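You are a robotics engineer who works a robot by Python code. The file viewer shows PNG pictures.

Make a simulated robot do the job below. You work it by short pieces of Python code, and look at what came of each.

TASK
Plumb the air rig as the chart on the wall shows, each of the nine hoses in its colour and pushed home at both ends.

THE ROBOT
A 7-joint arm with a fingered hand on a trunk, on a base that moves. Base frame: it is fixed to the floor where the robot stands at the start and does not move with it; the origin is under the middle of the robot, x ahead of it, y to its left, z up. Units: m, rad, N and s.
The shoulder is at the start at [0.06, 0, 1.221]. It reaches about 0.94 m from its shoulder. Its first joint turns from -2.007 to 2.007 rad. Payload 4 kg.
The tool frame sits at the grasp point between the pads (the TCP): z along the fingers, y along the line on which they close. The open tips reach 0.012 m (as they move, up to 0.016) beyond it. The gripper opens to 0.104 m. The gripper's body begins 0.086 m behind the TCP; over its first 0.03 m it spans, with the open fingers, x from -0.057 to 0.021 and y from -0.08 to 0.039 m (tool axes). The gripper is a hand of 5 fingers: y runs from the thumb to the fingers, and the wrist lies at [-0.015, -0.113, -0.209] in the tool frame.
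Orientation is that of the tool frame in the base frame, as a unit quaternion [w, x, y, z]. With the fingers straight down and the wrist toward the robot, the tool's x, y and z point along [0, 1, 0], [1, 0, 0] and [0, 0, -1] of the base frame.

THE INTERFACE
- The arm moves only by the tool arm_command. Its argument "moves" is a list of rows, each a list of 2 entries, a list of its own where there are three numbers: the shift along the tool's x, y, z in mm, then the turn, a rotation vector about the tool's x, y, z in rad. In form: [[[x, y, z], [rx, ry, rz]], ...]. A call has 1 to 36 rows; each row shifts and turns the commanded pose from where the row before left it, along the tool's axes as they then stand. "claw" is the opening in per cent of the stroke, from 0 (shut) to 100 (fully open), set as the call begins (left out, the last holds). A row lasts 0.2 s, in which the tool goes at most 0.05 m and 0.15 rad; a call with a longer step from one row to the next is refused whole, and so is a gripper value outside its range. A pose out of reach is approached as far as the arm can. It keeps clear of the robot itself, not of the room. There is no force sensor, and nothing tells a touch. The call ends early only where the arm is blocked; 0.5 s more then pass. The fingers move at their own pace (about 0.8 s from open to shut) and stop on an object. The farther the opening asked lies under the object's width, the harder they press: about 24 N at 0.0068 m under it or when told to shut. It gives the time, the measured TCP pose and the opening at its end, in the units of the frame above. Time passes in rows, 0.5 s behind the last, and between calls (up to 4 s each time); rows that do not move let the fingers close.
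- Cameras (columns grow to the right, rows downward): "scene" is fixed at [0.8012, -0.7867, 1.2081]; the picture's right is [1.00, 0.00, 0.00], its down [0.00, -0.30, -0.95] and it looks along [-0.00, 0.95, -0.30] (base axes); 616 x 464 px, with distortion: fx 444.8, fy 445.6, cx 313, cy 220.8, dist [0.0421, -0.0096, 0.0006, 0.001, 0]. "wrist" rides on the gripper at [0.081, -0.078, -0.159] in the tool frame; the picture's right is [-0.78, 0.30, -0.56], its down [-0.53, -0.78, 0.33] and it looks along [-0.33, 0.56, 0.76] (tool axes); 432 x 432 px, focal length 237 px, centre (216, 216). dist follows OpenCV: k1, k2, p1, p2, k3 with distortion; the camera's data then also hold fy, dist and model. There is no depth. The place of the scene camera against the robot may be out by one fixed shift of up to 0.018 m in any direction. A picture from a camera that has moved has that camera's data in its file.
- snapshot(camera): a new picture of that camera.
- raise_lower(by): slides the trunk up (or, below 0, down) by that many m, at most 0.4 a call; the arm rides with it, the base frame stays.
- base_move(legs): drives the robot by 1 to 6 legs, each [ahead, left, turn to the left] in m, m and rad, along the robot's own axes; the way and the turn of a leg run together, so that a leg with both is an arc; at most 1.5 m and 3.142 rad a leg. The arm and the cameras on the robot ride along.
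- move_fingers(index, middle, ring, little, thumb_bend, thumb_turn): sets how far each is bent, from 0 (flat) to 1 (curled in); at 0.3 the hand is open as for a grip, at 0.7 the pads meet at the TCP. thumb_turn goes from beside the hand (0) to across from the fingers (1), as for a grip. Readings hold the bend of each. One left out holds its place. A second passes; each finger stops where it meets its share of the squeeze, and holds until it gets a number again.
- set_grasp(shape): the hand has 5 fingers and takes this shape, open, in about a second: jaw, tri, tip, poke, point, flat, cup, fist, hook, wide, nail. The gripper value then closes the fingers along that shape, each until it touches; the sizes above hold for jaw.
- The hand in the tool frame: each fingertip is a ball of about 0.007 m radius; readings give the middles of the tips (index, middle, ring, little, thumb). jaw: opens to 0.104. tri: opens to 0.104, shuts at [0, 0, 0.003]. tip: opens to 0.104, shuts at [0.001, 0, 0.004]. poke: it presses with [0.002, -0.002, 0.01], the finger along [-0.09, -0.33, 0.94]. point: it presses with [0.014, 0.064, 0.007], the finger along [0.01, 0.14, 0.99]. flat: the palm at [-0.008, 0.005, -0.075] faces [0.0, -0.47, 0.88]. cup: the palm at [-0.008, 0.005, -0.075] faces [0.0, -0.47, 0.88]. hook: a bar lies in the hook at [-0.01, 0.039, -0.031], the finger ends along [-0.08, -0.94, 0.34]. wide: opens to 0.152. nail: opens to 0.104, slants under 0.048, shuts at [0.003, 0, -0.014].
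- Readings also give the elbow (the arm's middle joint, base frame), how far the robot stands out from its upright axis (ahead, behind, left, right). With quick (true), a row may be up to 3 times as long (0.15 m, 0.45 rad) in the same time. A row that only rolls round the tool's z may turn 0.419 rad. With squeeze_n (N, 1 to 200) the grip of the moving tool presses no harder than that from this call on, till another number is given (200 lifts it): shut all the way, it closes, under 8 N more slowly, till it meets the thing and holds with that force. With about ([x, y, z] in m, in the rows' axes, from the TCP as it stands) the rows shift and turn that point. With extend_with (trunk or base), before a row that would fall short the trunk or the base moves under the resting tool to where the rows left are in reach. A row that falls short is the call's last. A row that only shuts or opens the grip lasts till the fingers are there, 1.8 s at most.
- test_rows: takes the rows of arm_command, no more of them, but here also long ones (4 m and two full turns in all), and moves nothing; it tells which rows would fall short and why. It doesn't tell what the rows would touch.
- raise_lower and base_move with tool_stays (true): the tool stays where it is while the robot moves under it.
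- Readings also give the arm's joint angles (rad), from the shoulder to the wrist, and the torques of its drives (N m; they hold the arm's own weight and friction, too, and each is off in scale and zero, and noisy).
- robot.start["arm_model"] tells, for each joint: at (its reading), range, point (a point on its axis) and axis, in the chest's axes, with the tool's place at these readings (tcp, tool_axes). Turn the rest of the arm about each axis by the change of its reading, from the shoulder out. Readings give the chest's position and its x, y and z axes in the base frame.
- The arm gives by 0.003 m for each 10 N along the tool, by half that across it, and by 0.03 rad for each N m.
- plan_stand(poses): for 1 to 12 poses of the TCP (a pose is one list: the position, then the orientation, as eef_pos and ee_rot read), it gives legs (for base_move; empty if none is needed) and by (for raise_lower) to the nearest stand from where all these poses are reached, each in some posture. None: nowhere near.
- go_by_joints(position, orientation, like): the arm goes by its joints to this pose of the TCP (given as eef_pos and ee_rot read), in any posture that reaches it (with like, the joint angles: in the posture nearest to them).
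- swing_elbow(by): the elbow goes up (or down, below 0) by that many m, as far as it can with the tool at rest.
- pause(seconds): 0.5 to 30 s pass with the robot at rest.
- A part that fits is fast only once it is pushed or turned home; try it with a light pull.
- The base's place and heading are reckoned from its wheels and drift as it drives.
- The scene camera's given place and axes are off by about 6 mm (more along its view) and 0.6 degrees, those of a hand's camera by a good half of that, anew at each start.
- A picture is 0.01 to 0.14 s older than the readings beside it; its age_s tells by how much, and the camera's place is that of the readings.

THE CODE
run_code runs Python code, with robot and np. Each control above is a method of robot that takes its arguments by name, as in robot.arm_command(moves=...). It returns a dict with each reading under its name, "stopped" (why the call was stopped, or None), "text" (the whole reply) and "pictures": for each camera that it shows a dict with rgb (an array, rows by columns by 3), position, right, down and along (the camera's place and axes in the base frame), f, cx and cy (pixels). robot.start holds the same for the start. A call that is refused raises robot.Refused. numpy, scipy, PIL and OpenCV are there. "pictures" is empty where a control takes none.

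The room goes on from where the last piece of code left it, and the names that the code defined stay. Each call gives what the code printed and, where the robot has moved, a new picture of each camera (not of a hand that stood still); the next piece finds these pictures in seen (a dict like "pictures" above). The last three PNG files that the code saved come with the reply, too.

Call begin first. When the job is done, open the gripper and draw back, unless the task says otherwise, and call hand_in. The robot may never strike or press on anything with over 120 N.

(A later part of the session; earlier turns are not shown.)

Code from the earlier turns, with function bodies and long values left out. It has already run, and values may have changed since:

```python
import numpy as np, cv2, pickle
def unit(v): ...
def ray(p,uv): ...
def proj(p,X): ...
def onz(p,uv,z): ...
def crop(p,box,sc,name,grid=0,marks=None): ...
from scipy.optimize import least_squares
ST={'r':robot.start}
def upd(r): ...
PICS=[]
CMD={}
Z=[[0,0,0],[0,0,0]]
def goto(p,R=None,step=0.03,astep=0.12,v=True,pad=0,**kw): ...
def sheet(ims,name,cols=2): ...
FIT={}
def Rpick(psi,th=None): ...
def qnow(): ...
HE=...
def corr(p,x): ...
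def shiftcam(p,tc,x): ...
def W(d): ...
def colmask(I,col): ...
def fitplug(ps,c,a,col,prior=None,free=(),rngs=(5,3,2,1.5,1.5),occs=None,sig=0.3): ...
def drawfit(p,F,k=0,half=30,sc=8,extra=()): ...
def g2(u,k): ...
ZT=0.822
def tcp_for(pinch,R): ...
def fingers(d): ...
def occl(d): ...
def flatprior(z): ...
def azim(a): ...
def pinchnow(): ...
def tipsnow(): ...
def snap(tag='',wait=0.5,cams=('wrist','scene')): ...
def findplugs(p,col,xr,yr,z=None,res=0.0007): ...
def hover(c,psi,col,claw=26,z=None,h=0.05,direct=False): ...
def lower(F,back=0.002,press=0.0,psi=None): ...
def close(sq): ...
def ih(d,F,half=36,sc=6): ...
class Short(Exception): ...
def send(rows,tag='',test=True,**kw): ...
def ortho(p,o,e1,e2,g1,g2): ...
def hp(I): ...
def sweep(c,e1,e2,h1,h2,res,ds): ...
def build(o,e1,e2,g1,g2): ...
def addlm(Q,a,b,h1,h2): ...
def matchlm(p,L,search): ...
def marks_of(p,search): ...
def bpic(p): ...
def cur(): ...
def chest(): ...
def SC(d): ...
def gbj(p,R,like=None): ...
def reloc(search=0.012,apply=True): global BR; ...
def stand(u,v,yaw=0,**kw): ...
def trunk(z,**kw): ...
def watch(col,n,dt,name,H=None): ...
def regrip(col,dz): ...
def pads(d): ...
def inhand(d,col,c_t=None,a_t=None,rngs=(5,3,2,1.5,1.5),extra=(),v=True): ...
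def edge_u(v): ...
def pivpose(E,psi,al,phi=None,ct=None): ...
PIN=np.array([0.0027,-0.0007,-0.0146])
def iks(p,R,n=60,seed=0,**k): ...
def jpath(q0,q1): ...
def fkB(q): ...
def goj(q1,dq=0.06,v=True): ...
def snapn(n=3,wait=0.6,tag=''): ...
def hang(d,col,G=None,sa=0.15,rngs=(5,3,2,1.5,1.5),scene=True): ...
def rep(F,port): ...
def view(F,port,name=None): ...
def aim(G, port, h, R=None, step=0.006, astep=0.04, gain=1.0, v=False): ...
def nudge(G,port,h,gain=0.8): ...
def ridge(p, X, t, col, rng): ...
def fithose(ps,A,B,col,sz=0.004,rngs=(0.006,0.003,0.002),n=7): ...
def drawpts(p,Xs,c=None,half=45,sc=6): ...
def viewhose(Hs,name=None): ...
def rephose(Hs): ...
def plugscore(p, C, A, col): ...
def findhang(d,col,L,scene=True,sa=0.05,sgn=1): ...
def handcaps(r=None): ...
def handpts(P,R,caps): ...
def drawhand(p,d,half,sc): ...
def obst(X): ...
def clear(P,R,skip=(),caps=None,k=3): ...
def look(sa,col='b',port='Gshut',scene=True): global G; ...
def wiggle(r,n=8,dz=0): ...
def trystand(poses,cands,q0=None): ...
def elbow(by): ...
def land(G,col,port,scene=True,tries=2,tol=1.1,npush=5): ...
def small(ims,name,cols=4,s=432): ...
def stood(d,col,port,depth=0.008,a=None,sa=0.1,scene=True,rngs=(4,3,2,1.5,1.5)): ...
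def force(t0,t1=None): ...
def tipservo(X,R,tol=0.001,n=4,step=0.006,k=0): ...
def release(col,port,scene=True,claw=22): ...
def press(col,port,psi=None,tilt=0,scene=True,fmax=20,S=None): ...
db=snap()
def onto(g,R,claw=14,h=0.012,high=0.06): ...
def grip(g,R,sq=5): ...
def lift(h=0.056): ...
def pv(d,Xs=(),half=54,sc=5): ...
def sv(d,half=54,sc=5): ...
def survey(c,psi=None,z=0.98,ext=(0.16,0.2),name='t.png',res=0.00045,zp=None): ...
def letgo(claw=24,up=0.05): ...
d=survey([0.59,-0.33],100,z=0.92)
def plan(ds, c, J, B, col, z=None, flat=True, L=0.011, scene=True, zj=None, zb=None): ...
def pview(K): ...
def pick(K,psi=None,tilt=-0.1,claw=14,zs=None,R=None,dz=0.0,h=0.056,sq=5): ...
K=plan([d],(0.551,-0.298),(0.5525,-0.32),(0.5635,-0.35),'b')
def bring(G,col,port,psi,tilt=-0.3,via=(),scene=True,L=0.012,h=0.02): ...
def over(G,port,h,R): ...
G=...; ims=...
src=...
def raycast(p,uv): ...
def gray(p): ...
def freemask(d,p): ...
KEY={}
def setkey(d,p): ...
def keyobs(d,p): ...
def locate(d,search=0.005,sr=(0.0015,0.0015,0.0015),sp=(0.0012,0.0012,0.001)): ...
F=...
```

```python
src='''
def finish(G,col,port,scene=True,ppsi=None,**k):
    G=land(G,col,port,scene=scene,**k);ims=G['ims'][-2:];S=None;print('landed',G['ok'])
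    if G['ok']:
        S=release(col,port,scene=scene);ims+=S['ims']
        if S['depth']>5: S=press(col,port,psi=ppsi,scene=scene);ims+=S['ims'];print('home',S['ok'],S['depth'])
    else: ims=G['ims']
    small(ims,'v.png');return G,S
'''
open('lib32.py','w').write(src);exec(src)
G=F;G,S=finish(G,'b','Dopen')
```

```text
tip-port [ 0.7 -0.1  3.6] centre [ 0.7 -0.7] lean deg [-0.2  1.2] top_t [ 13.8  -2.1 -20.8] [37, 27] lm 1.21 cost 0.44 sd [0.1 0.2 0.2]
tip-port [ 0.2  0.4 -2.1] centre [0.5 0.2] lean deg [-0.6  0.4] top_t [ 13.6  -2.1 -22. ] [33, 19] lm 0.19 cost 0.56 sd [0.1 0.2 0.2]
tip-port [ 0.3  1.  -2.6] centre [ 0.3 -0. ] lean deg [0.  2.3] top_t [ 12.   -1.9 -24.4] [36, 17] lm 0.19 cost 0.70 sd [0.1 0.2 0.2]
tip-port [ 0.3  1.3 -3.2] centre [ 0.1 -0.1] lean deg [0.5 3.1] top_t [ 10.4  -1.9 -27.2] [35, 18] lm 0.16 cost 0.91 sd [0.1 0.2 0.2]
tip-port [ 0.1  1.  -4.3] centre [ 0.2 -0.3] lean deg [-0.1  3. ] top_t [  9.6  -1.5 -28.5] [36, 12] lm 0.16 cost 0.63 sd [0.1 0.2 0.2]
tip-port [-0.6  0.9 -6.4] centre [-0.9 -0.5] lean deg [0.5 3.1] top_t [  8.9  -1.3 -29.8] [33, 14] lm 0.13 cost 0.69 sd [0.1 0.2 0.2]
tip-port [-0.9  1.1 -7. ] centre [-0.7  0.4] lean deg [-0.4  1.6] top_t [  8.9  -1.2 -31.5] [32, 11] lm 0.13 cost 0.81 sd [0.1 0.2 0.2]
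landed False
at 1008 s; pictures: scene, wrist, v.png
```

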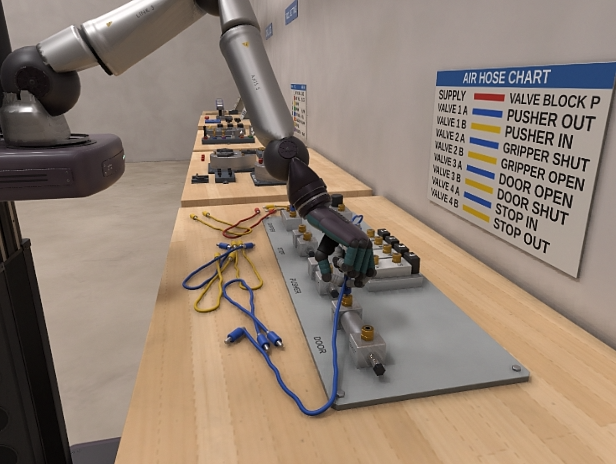

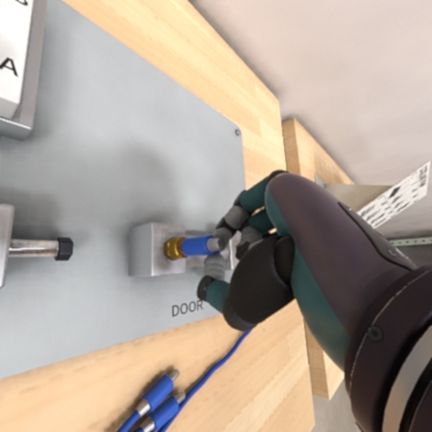

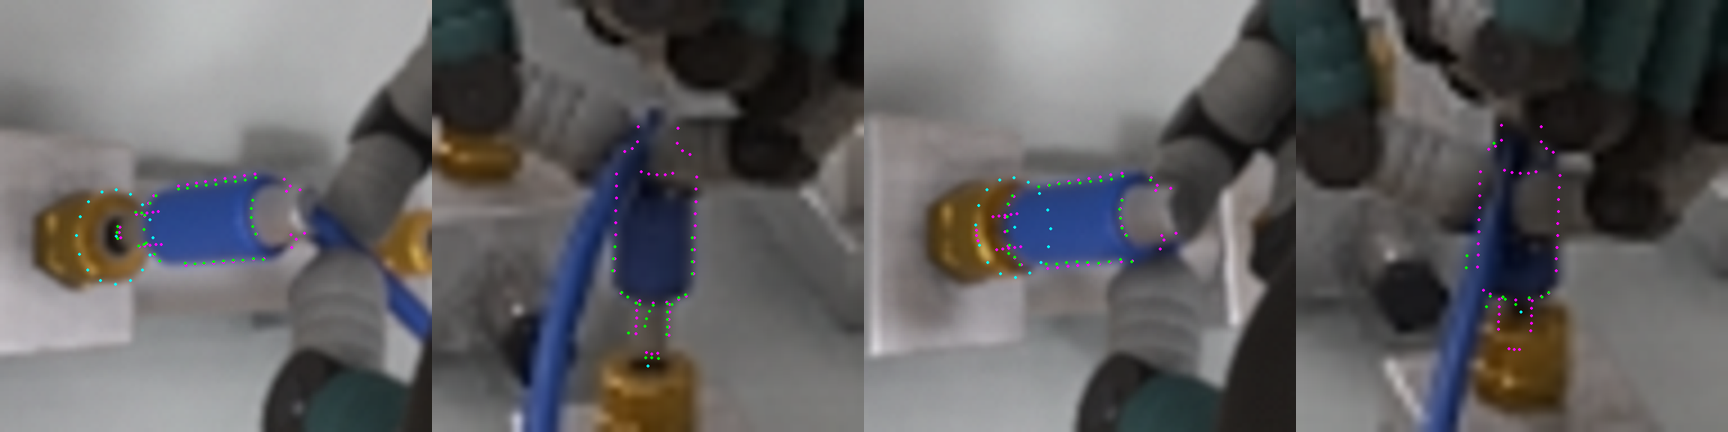

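```python
src=open('lib25.py').read().replace("return done(e()[2]<-7)","return done(e()[2]<-6)");open('lib25.py','w').write(src);exec(src)
S=release('b','Dopen');ims=S['ims']
if S['depth']>5:
    S=press('b','Dopen');ims+=S['ims'];print(S['ok'])
small(ims,'v.png',6,320)
```

```text
tip-port [ 0.3  0.4 -7. ] centre [-0.4  0.6] lean deg [ 1.5 -0.3] top_t [21.3 -2.2 12.2] [32, 28] lm 1.2 cost 0.80 sd [0.1 0.2 0.2]
tip-port [ 0.4  0.2 -7.2] centre [-0.1  1.1] lean deg [ 1.2 -2.2] top_t [ 4.5 -1.1 43.5] [33, 29] lm 3.0 cost 0.54 sd [0.1 0.2 0.3]
tip err [-0.7  0.7  1.1]
  tip [-0.3  1.7 47.6] F [-0.  1.  0.] give 0.5
  tip [-1.8 -0.4 45.6] F [ 0. -0.  3.] give 0.7
  tip [-2.8  1.  43.4] F [ 1.  0. 10.] give 4.5
  tip [-2.3  1.4 43.2] F [ 1. -0. 13.] give 7.3
  tip [-0.3 -0.3 41.2] F [ 2. -1. 12.] give 7.0
  tip [-1.2  0.5 39.2] F [ 3. -4. 16.] give 8.6
  tip [-0.2  1.3 39.3] F [ 4. -4. 22.] give 11.2
tip-port [ -0.   -0.3 -12.8] centre [ 0.4 -0.1] lean deg [-0.9 -0.5] top_t [ 5.2  3.7 53.6] [31, 32] lm 3.5300000000000002 cost 0.64 sd [0.1 0.1 0.2]
True
at 1032 s; pictures: scene, wrist, v.png
```

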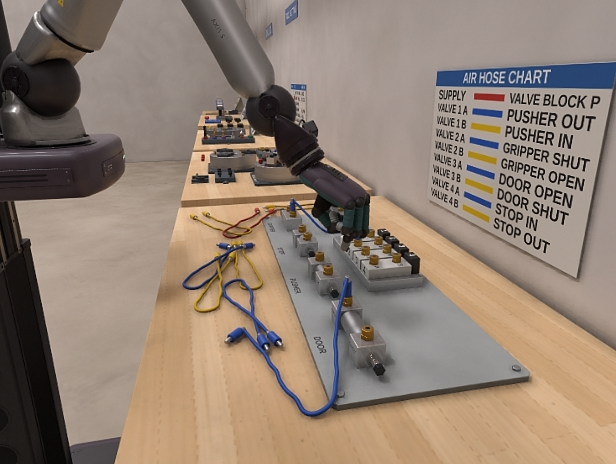

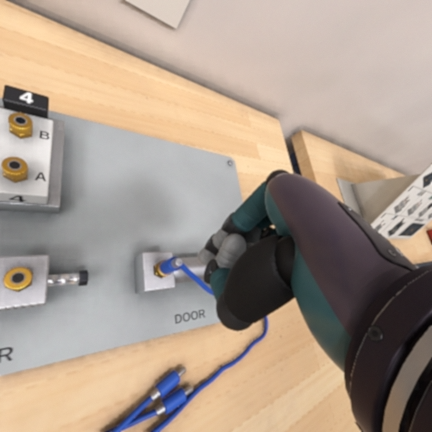

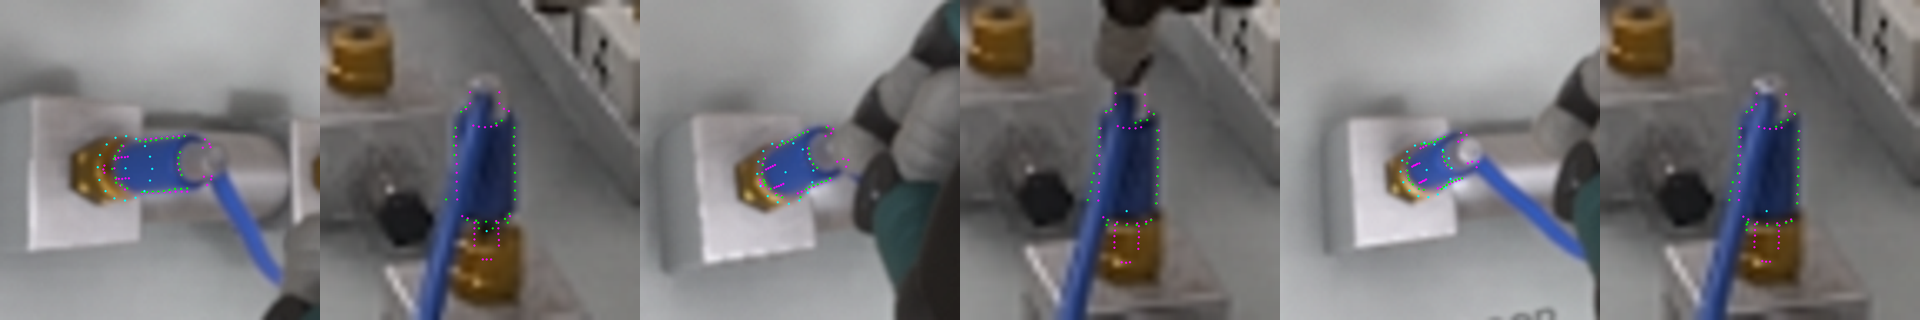

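```python
def nail(claw=14):
    if ST['r']['shape']!='nail':
        goto(CMD['p']+[0,0,0.03],step=0.015,v=False);upd(robot.set_grasp(shape='nail'))
    send([Z]*3,claw=claw)
nail()
d=survey([0.66,-0.26],60,z=0.97,ext=(0.17,0.25),res=0.0005)
```

```text
q [ 0.47  0.57 -0.2   2.3  -0.41 -0.41  0.35]
at 1039 s; pictures: scene, wrist, t.png
```

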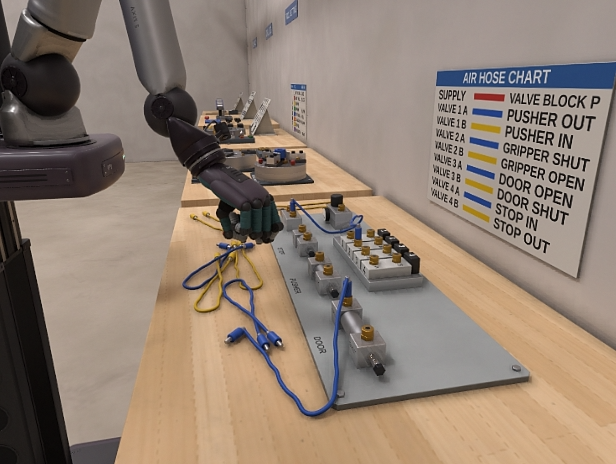

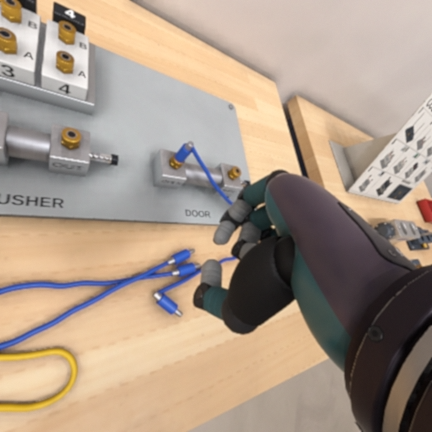

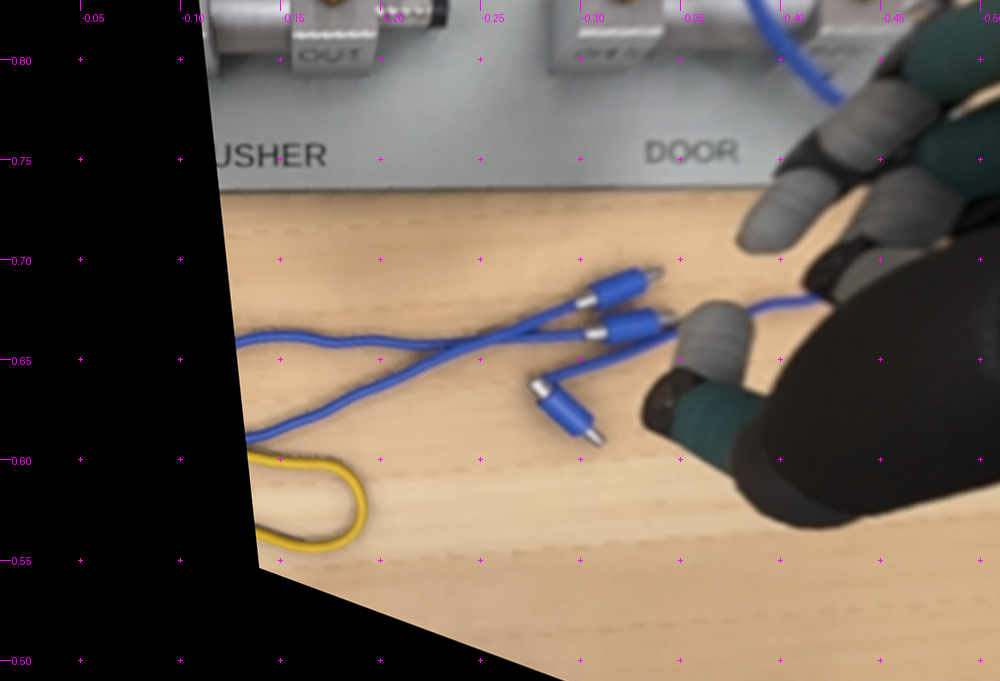

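```python
src='''
def midgrab(ds,A,B,col,z=None,psi=None,claw=12,h=0.05,scene=True,zs=None,dz=0,tilt=0):
    z=ZT+0.004 if z is None else z;zs=ZT if zs is None else zs;ps=[W(d) for d in ds];up=lambda X,zz:onz(ps[0],proj(ps[0],[X[0],X[1],ZT+0.006]),zz)
    Hs=fithose(ps+([SC(ds[0])] if scene else []),up(A,z),up(B,z),col,sz=0.003);rephose(Hs)
    g=(Hs['A']+Hs['B'])/2;a=azim(Hs['A']-Hs['B'])
    psi=a if psi is None else psi;R=Rpick(psi,tilt)
    onto(g,R,claw=claw,h=0.014);d=snap();t=unit(Hs['A']-Hs['B'])
    H2=fithose([W(d)]+Hs['ps'],g+0.012*t,g-0.012*t,col,sz=0.002,rngs=(0.003,0.002));rephose(H2);g=(H2['A']+H2['B'])/2
    g[2]=max(g[2]+dz,zs+0.0056);ims=[pv(d,[g])];grip(g,R);lift(h);d=snap();return ims+[pv(d,half=108,sc=3),sv(d,half=90,sc=3)]
def path(pts,step=0.012,astep=0.07):
    for pt,psi in pts:
        R=Rpick(psi,0);goto(tcp_for(pt,R),R,step=step,astep=astep,v=False)
'''
open('lib33.py','w').write(src);exec(src)
ims=midgrab([d,db],(0.634,-0.183),(0.644,-0.21),'b',z=0.827,h=0.06);small(ims,'v.png',3,540)
```

```text
hose mid [ 0.6367 -0.1975  0.8298] h 7.8 psi(to plug) 112.6 rise -3.3 [7, 7, 7] cost 0.62
hose mid [ 0.6365 -0.1976  0.829 ] h 7.0 psi(to plug) 113.3 rise -8.6 [5, 7, 7, 7] cost 1.48
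pinch err [ 0.9 -0.2  1.2] q [ 0.67  1.12 -0.1   2.09 -1.08 -0.76 -0.02]
closed 0.0032 [0.004, 0.0098, -0.014] [0.0029, -0.0071, -0.0153]
at 1052 s; pictures: scene, wrist, v.png
```

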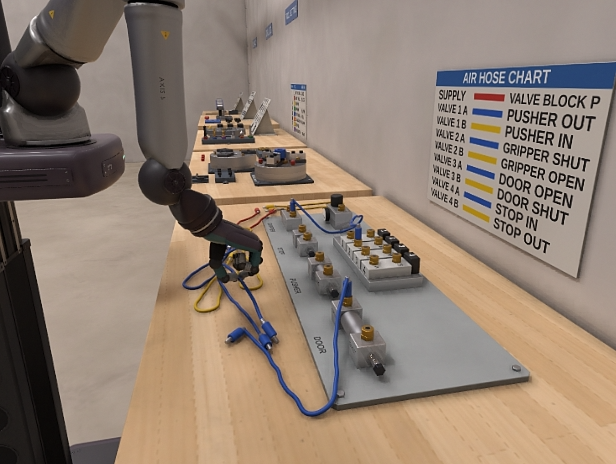

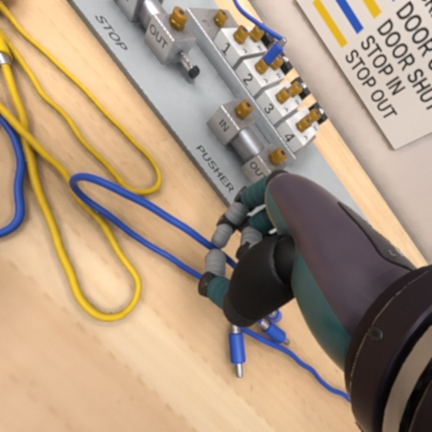

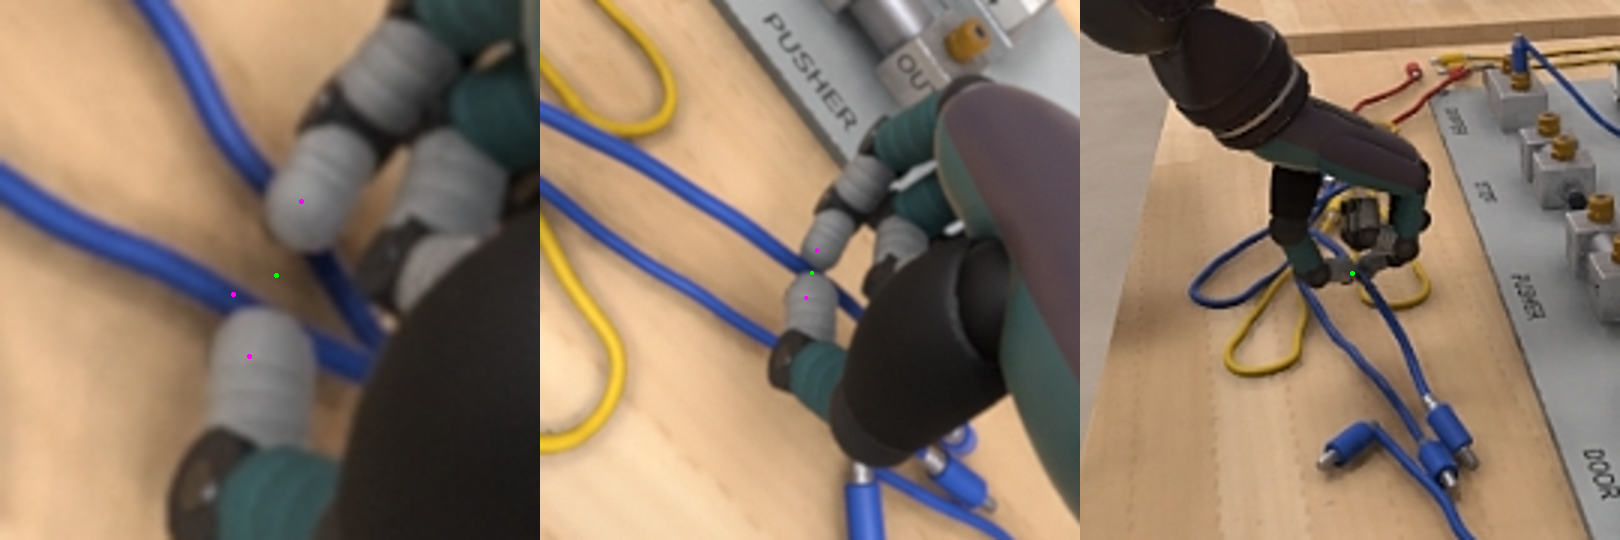

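```python
goto(CMD['p']+[0,0,0.06],step=0.008,v=False)
d=snap();crop(d['scene'],(170,190,350,370),5,'v.png');print(pinchnow())
```

```text
[ 0.6355 -0.1974  0.9487]
at 1055 s; pictures: scene, wrist, v.png
```

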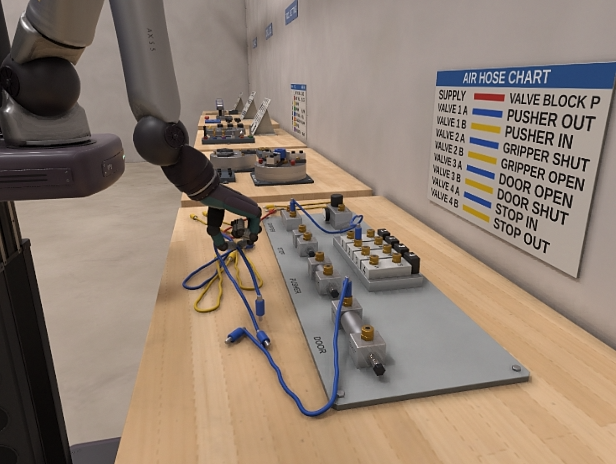

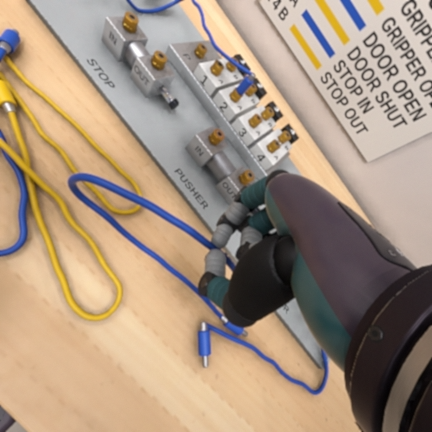

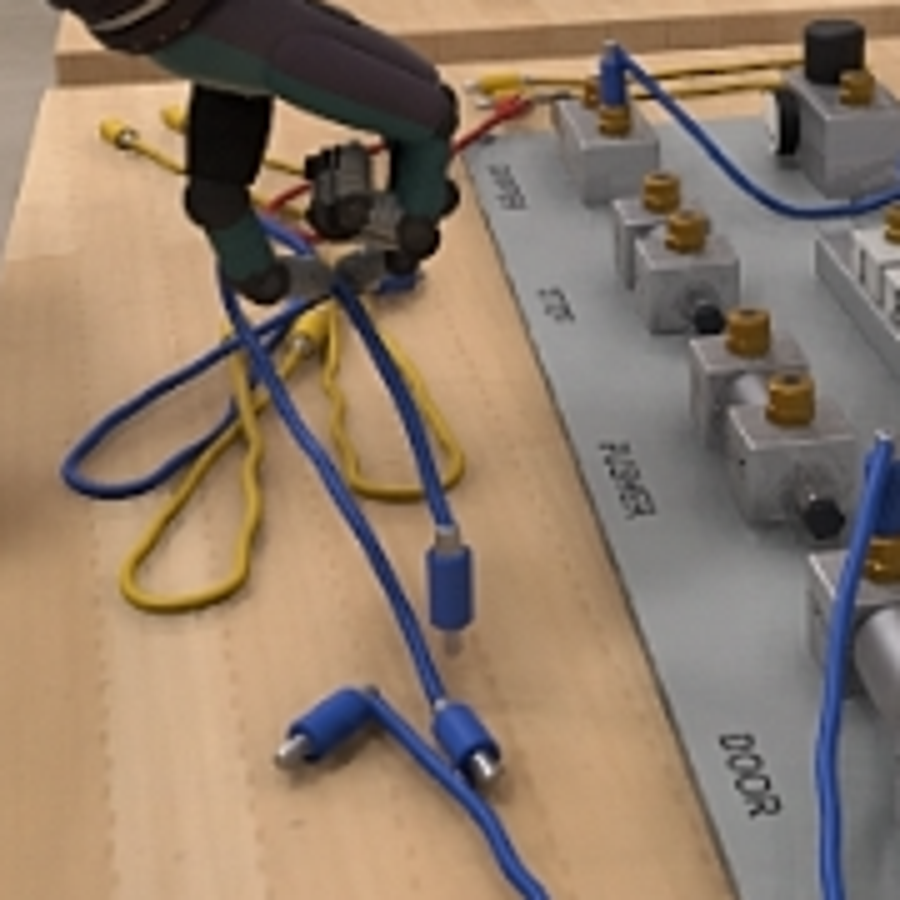

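```python
path([([0.63,-0.2,0.955],158),([0.63,-0.2,0.935],158)],step=0.006,astep=0.05)
d=snap();ims=[crop(d['scene'],(170,190,350,370),4,None)]
path([([0.595,-0.186,0.90],158),([0.568,-0.175,0.865],158),([0.562,-0.172,0.838],158)],step=0.006)
d=snap();ims+=[crop(d['scene'],(170,190,350,370),4,None)];sheet(ims,'v.png')
```

```text
at 1068 s; pictures: scene, wrist, v.png
```

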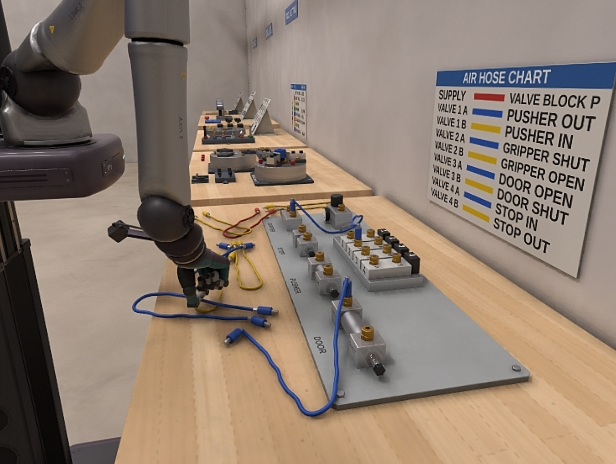

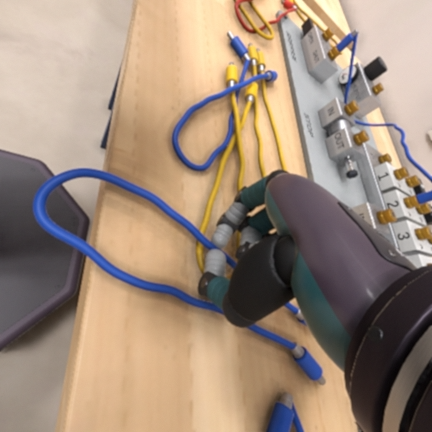

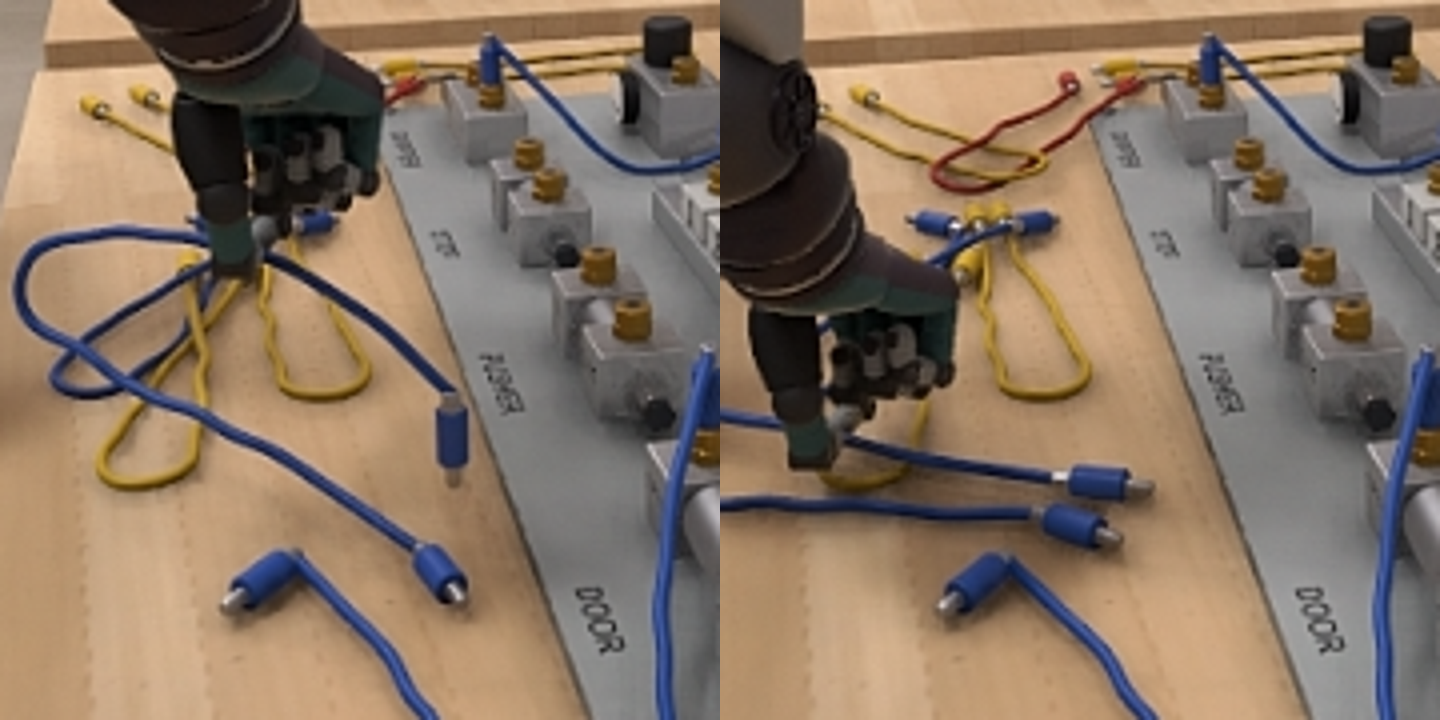

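```python
path([([0.568,-0.17,0.838],168)],step=0.004,astep=0.04)
letgo()
trystand([([0.66,-0.21,0.95],Rpick(80,0)),([0.66,-0.21,0.92],Rpick(-10,0)),([0.66,-0.21,0.82],Rpick(-10,-0.1)),([0.80,-0.17,0.93],Rpick(0,-0.3))],[(0.27,-0.05,1.22)])
goto([0.66,-0.21,0.95],Rpick(80,0))
d=survey([0.66,-0.21],-5,z=0.91,ext=(0.13,0.15),res=0.0004)
```

```text
(0.27, -0.05, 1.22) [0.4, 0.6, -0.2, 2.3, -0.7, -0.6, 0.4] e0 m0.31 | [-0.8, 1.3, -1.1, 2.1, 1.0, 0.6, 0.9] e0 m0.27 | [-0.7, 1.5, -0.9, 1.9, 1.0, 0.5, 1.1] e0 m0.57 | [-0.7, 1.4, -1.1, 1.4, 0.6, 1.0, 1.1] e0 m0.78
goto [ 0.66 -0.21  0.95] err [-1.9 -3.3  0.8] [ 0.006  0.002 -0.002] q [ 0.55  0.62 -0.08  2.34 -0.64 -0.52  0.25] open 0.025
q [-0.8   1.36 -1.09  2.15  1.21  0.48  0.68]
at 1081 s; pictures: scene, wrist, t.png
```

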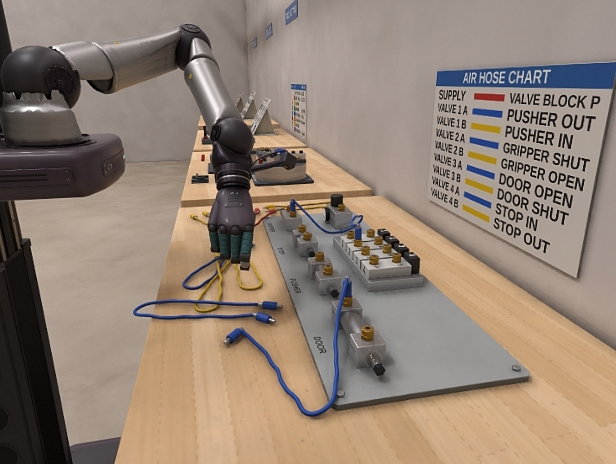

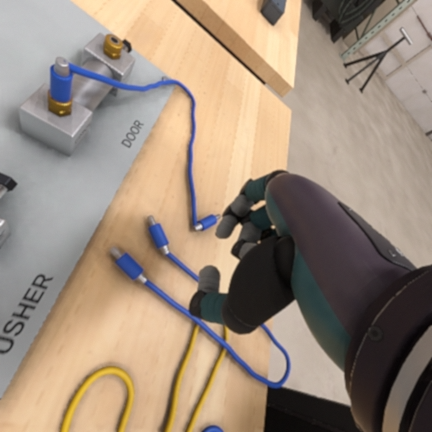

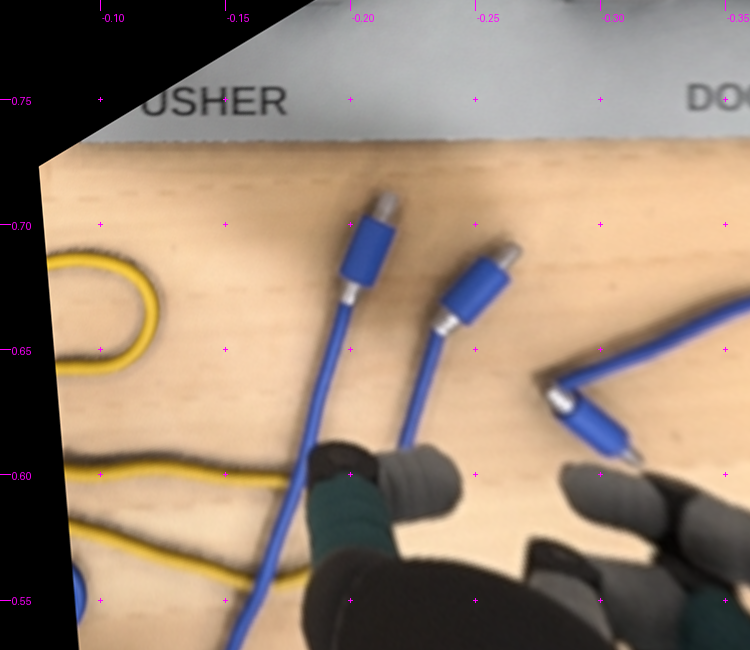

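```python
src=open('lib29.py').read().replace("lift(h);d=snapn(2)","lift(h);d=snap(wait=2)");open('lib29.py','w').write(src);exec(src)
K=plan([d],(0.69,-0.207),(0.668,-0.199),(0.64,-0.191),'b')
G=pick(K,claw=11);small(pview(K)+G['ims'],'v.png',5,380)
```

```text
plug [ 0.6899 -0.2064  0.8292] [ 0.92 -0.38  0.02] [41] 0.31 | g [ 0.6589 -0.1947  0.8309] psi -16 [7, 7] 0.66
shift [-1.   0.5 -0. ] [39] 0.38
pinch err [-2.  -0.   1.2] q [-0.8   1.63 -1.01  1.9   1.1   0.71  1.11]
closed 0.0 [0.0041, 0.0058, -0.0126] [0.0035, -0.0108, -0.0145]
hang 1.05 [ 16.    0.7 -11.2] [ 0.13 -0.03 -0.99] [30, 18] 1.26 tips [0.0041, 0.0058, -0.0126] [0.0035, -0.0108, -0.0145]
at 1095 s; pictures: scene, wrist, v.png
```

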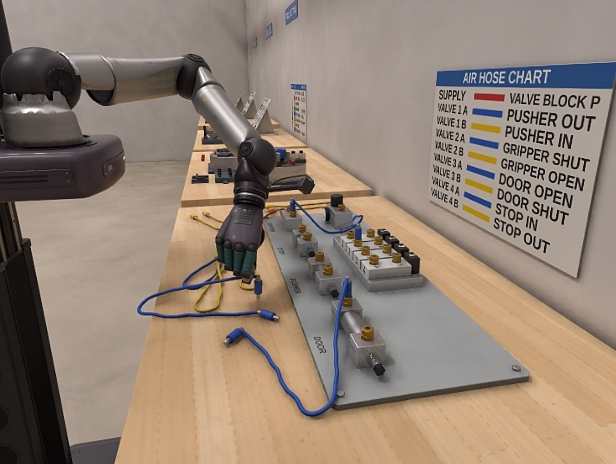

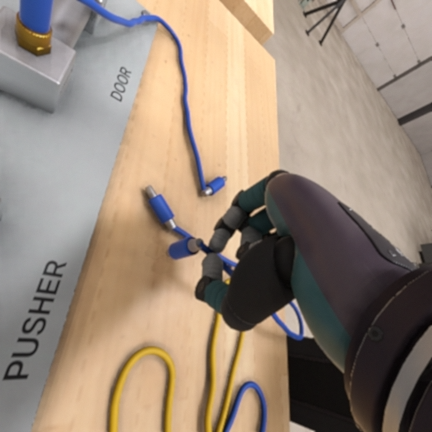

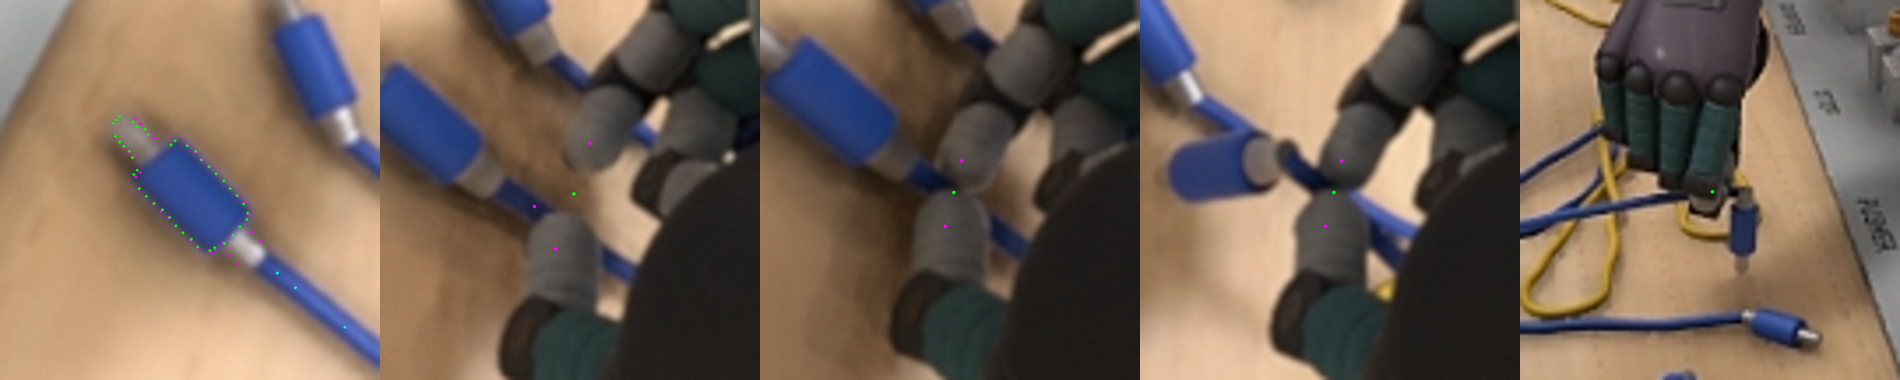

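```python
G=bring(G,'b','Pout',0,via=[([0.70,-0.185,0.96],-10)]);ims=view(G,'Pout')
if G['score']>0.9 and G['cost']<1: G,S=finish(G,'b','Pout')
else: small(ims,'v.png')
```

```text
clear [(40.2, 'fitPin'), (46.5, 'blkPout'), (50.5, 'tubePin')]
tip-port [ 3.2  3.4 29.4] centre [3.4 3.1] lean deg [-0.3  0.8] top_t [ 17.3  -1.6 -21.1] [37, 37] lm 6.0 cost 0.82 sd [0.2 0.1 0.2]
q [-0.71  1.48 -1.28  1.5   0.73  1.1   0.98] score 1.54
tip-port [ 0.4 -1.   7.7] centre [-0.2 -1.6] lean deg [1.3 1.2] top_t [ 16.6  -1.  -19.9] [37, 36] lm 4.0 cost 0.56 sd [0.1 0.1 0.2]
tip-port [ 0.4 -0.1  3.8] centre [-0.  -0.3] lean deg [1.1 0.4] top_t [ 16.7  -1.4 -20.4] [36, 37] lm 2.55 cost 0.51 sd [0.1 0.1 0.2]
tip-port [ 1.2  0.5 -2.4] centre [-0.2 -0.3] lean deg [3.1 1.8] top_t [ 15.7  -1.  -21.6] [32, 31] lm 2.55 cost 0.69 sd [0.2 0.1 0.2]
tip-port [ 1.6  1.1 -3.4] centre [-0.2 -0.1] lean deg [4.  2.5] top_t [ 14.1  -0.7 -24.3] [33, 28] lm 2.55 cost 0.57 sd [0.2 0.1 0.2]
tip-port [ 1.5  1.1 -4.7] centre [0.3 0.3] lean deg [2.7 1.8] top_t [ 13.1  -0.8 -26.1] [32, 23] lm 2.5700000000000003 cost 0.42 sd [0.2 0.1 0.2]
tip-port [ 1.5  1.1 -6.7] centre [0.2 0.1] lean deg [2.9 2.4] top_t [ 12.6  -0.5 -27.3] [32, 21] lm 2.56 cost 0.42 sd [0.2 0.1 0.2]
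tip-port [ 1.2  0.8 -7.5] centre [0.7 0. ] lean deg [1.3 1.9] top_t [ 12.   -0.3 -28.5] [31, 17] lm 2.5700000000000003 cost 0.40 sd [0.2 0.2 0.3]
landed True
tip-port [ 0.3  0.2 -6.8] centre [0.2 0.2] lean deg [0.3 0.1] top_t [24.3 -1.6 14.1] [31, 35] lm 5.0 cost 0.83 sd [0.1 0.1 0.2]
tip-port [ 0.5  0.1 -7. ] centre [0.4 0.1] lean deg [0.3 0. ] top_t [ 2.  -1.4 43. ] [33, 36] lm 4.0 cost 0.84 sd [0.1 0.1 0.2]
tip err [ 0.1 -0.6 -1.9]
  tip [ 0.9 -0.5 47. ] F [-1.  1.  3.] give 2.9
  tip [-1.4  0.4 44.4] F [-1.  0.  5.] give 3.4
  tip [ 1.1  0.4 45.3] F [-0. -1.  9.] give 7.5
  tip [-1.  -1.5 42. ] F [-0. -1. 11.] give 8.5
  tip [ 0.9  0.9 40.2] F [ 0. -1. 15.] give 9.2
  tip [-1.  -0.5 41.2] F [-1. -1. 20.] give 12.0
  tip [ 0.8 -0.4 40.1] F [-3. -1. 23.] give 14.9
tip-port [  0.2  -0.4 -12.6] centre [0.4 0.1] lean deg [-0.5 -1. ] top_t [ 4.  -1.5 52.5] [33, 33] lm 4.0 cost 0.83 sd [0.1 0.1 0.2]
home True 12.55041389686673
at 1142 s; pictures: scene, wrist, v.png
```

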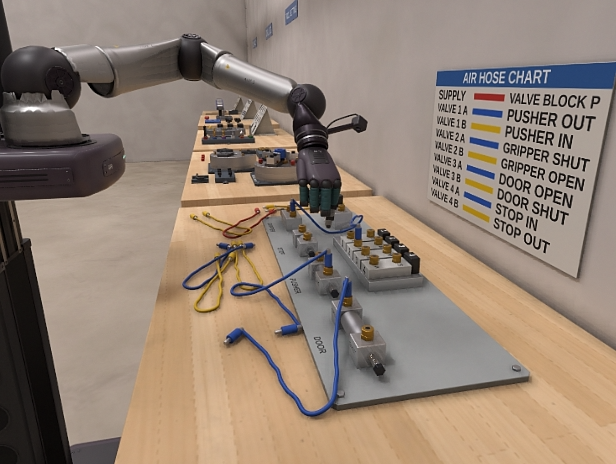

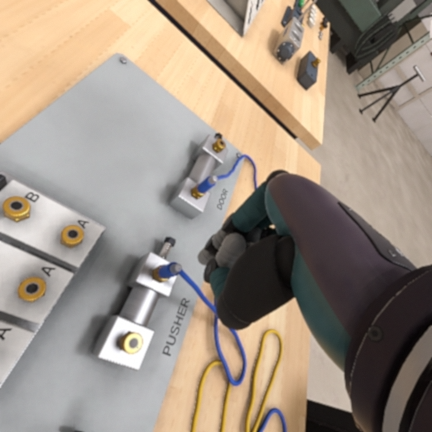

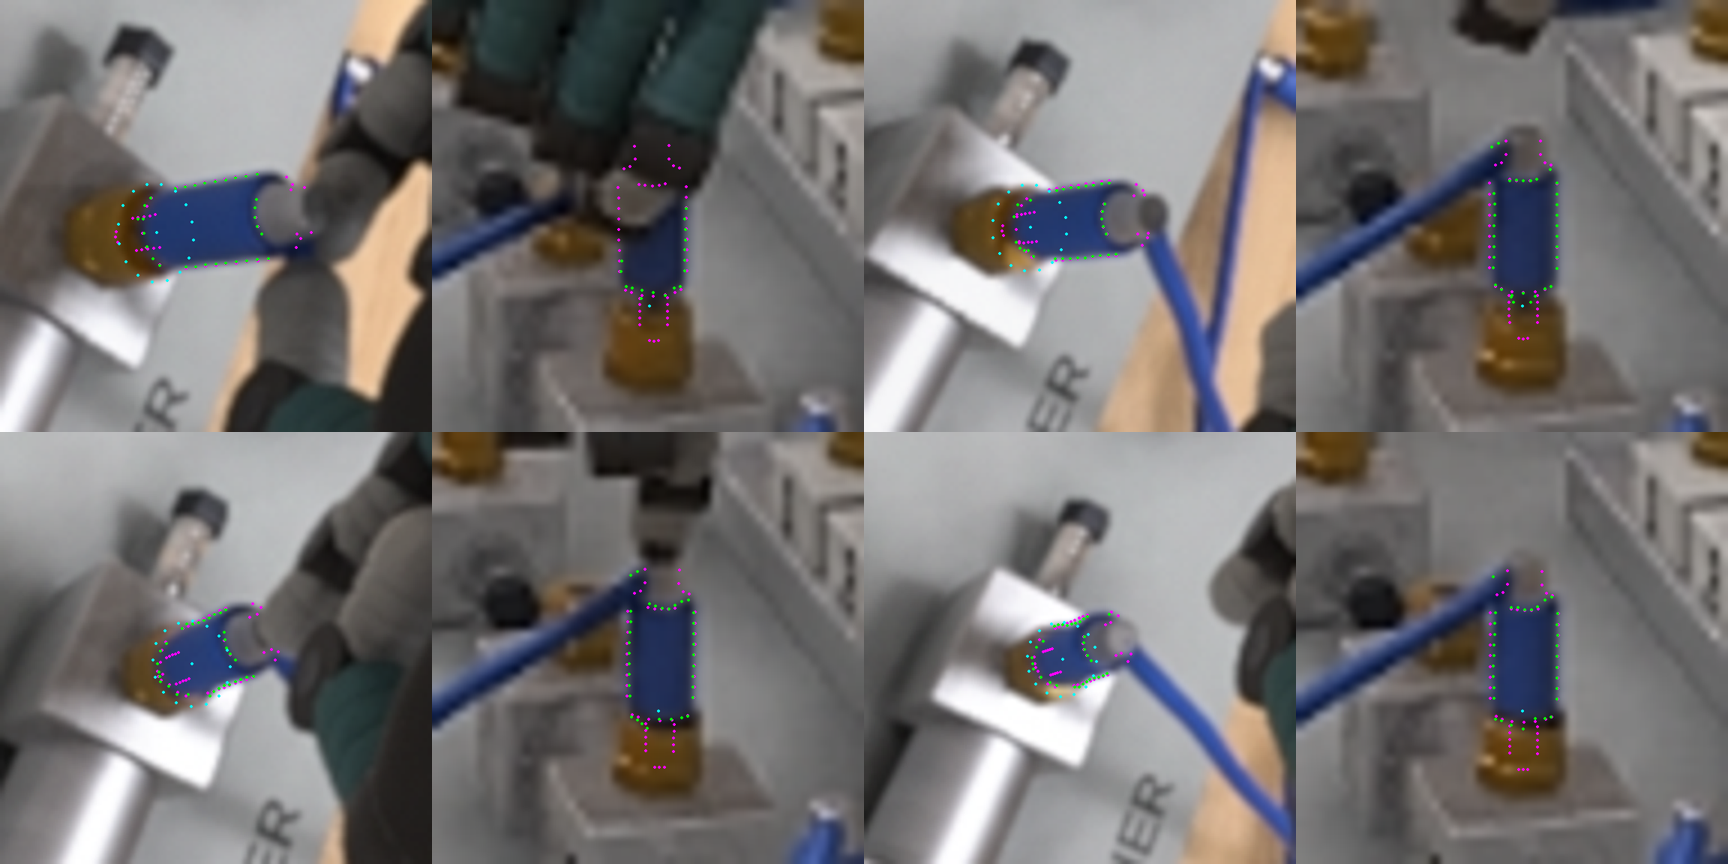

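```python
VERB=[False]
_rep=rep
def rep(F,port,force=False):
    e=(F['tip']-FIT[port])*1000
    print('  e',e.round(1),'lean',np.degrees(F['a'][:2]).round(0),F['n'],'lm%.1f c%.1f'%(F['nl'],F['cost']))
src=open('lib32.py').read().replace("    small(ims,'v.png');return","    small(ims[:2]+ims[-2:] if S else ims,'v.png',4,360);return");open('lib32.py','w').write(src);exec(src)
nail();elbow(0.1)
d0=survey([0.66,0.07],45,z=0.97,name=None)
d=survey([0.66,0.095],40,z=0.91,ext=(0.13,0.15),res=0.0004)
```

```text
elbow [-0.7   1.08 -1.05  1.7   0.34  0.72  1.32] [0.521 0.266 1.383] [-1.3 -2.1  0.7]
q [-1.52  0.93 -0.98  2.25  0.29  0.26  1.3 ]
q [-1.49  1.11 -0.86  2.12  0.4   0.31  1.43]
at 1154 s; pictures: scene, wrist, t.png
```

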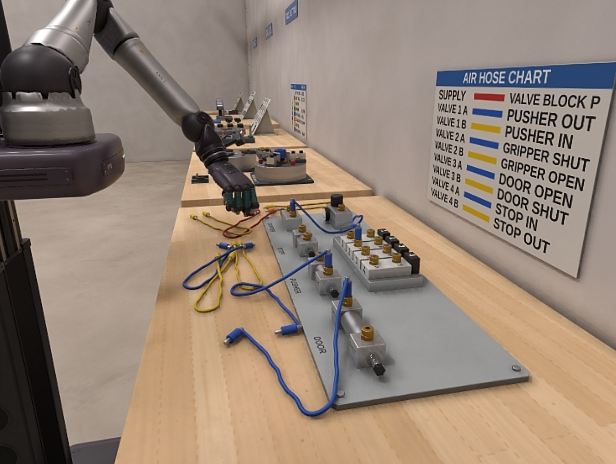

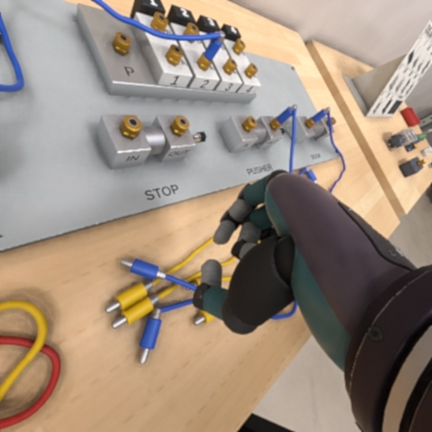

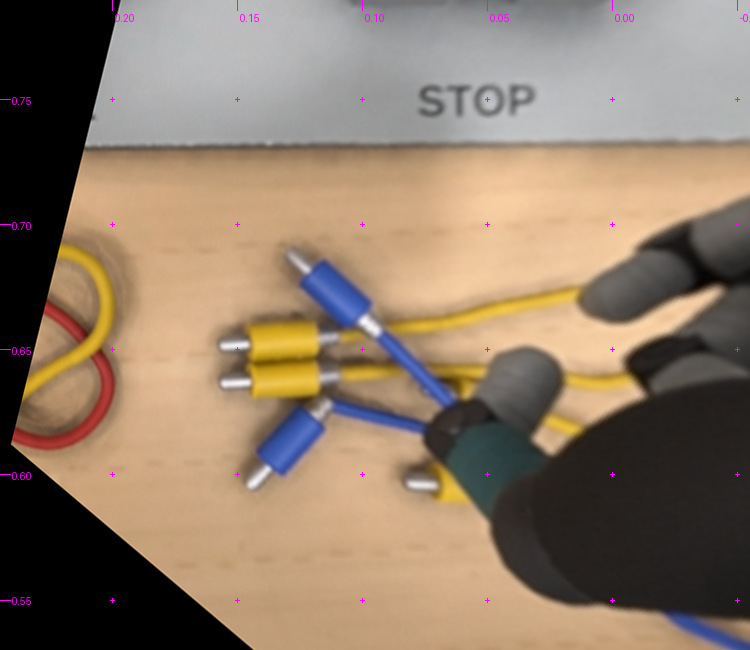

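```python
K=plan([d,d0],(0.673,0.111),(0.657,0.094),(0.637,0.075),'b',z=0.833,flat=False,zj=0.837,zb=0.838)
small(pview(K)+viewhose(K['H']),'v.png',4,400)
```

```text
plug [0.673  0.1114 0.8322] [ 0.7   0.67 -0.23] [39, 39, 38] 1.04 | g [0.6495 0.0891 0.8378] psi 45 [7, 7, 7] 1.32
at 1154 s; pictures: v.png
```

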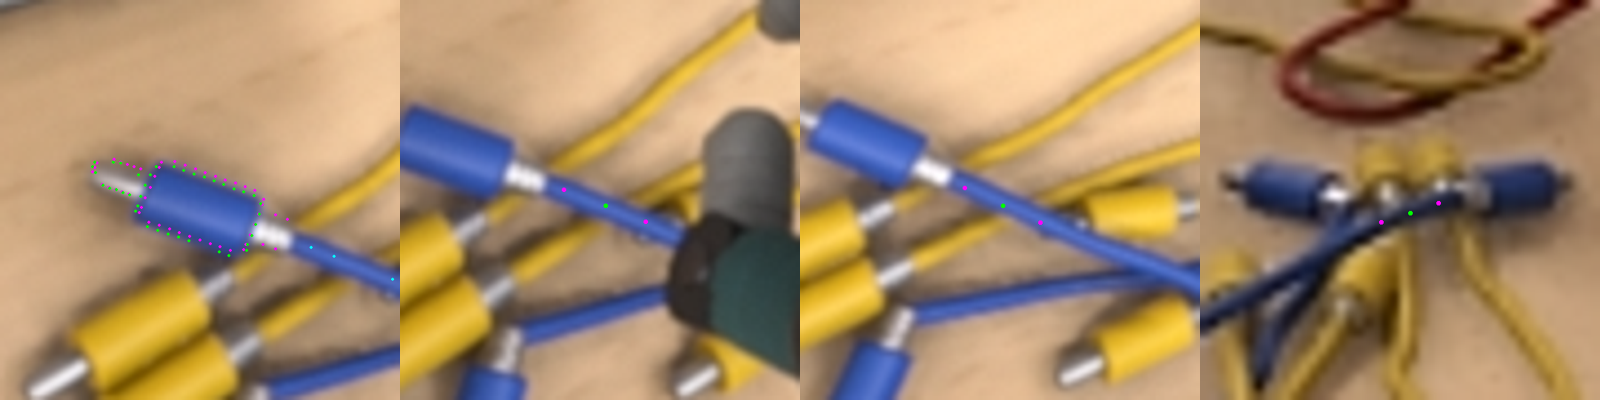

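```python
G=pick(K,claw=12,tilt=-0.15,dz=-0.0005);small(G['ims'],'v.png',4,400)
```

```text
shift [-0.8 -1.1 -0. ] [34] 0.47
pinch err [ 1.3  0.5 -0.8] q [-1.42  1.34 -0.71  1.96  0.4   0.31  1.42]
closed 0.0002 [0.0043, 0.0063, -0.013] [0.0032, -0.0106, -0.0153]
hang 1.09 [ 14.8  -3.  -16.8] [-0.03  0.01 -1.  ] [32, 15] 1.54 tips [0.0043, 0.0063, -0.013] [0.0027, -0.01, -0.0136]
at 1167 s; pictures: scene, wrist, v.png
```

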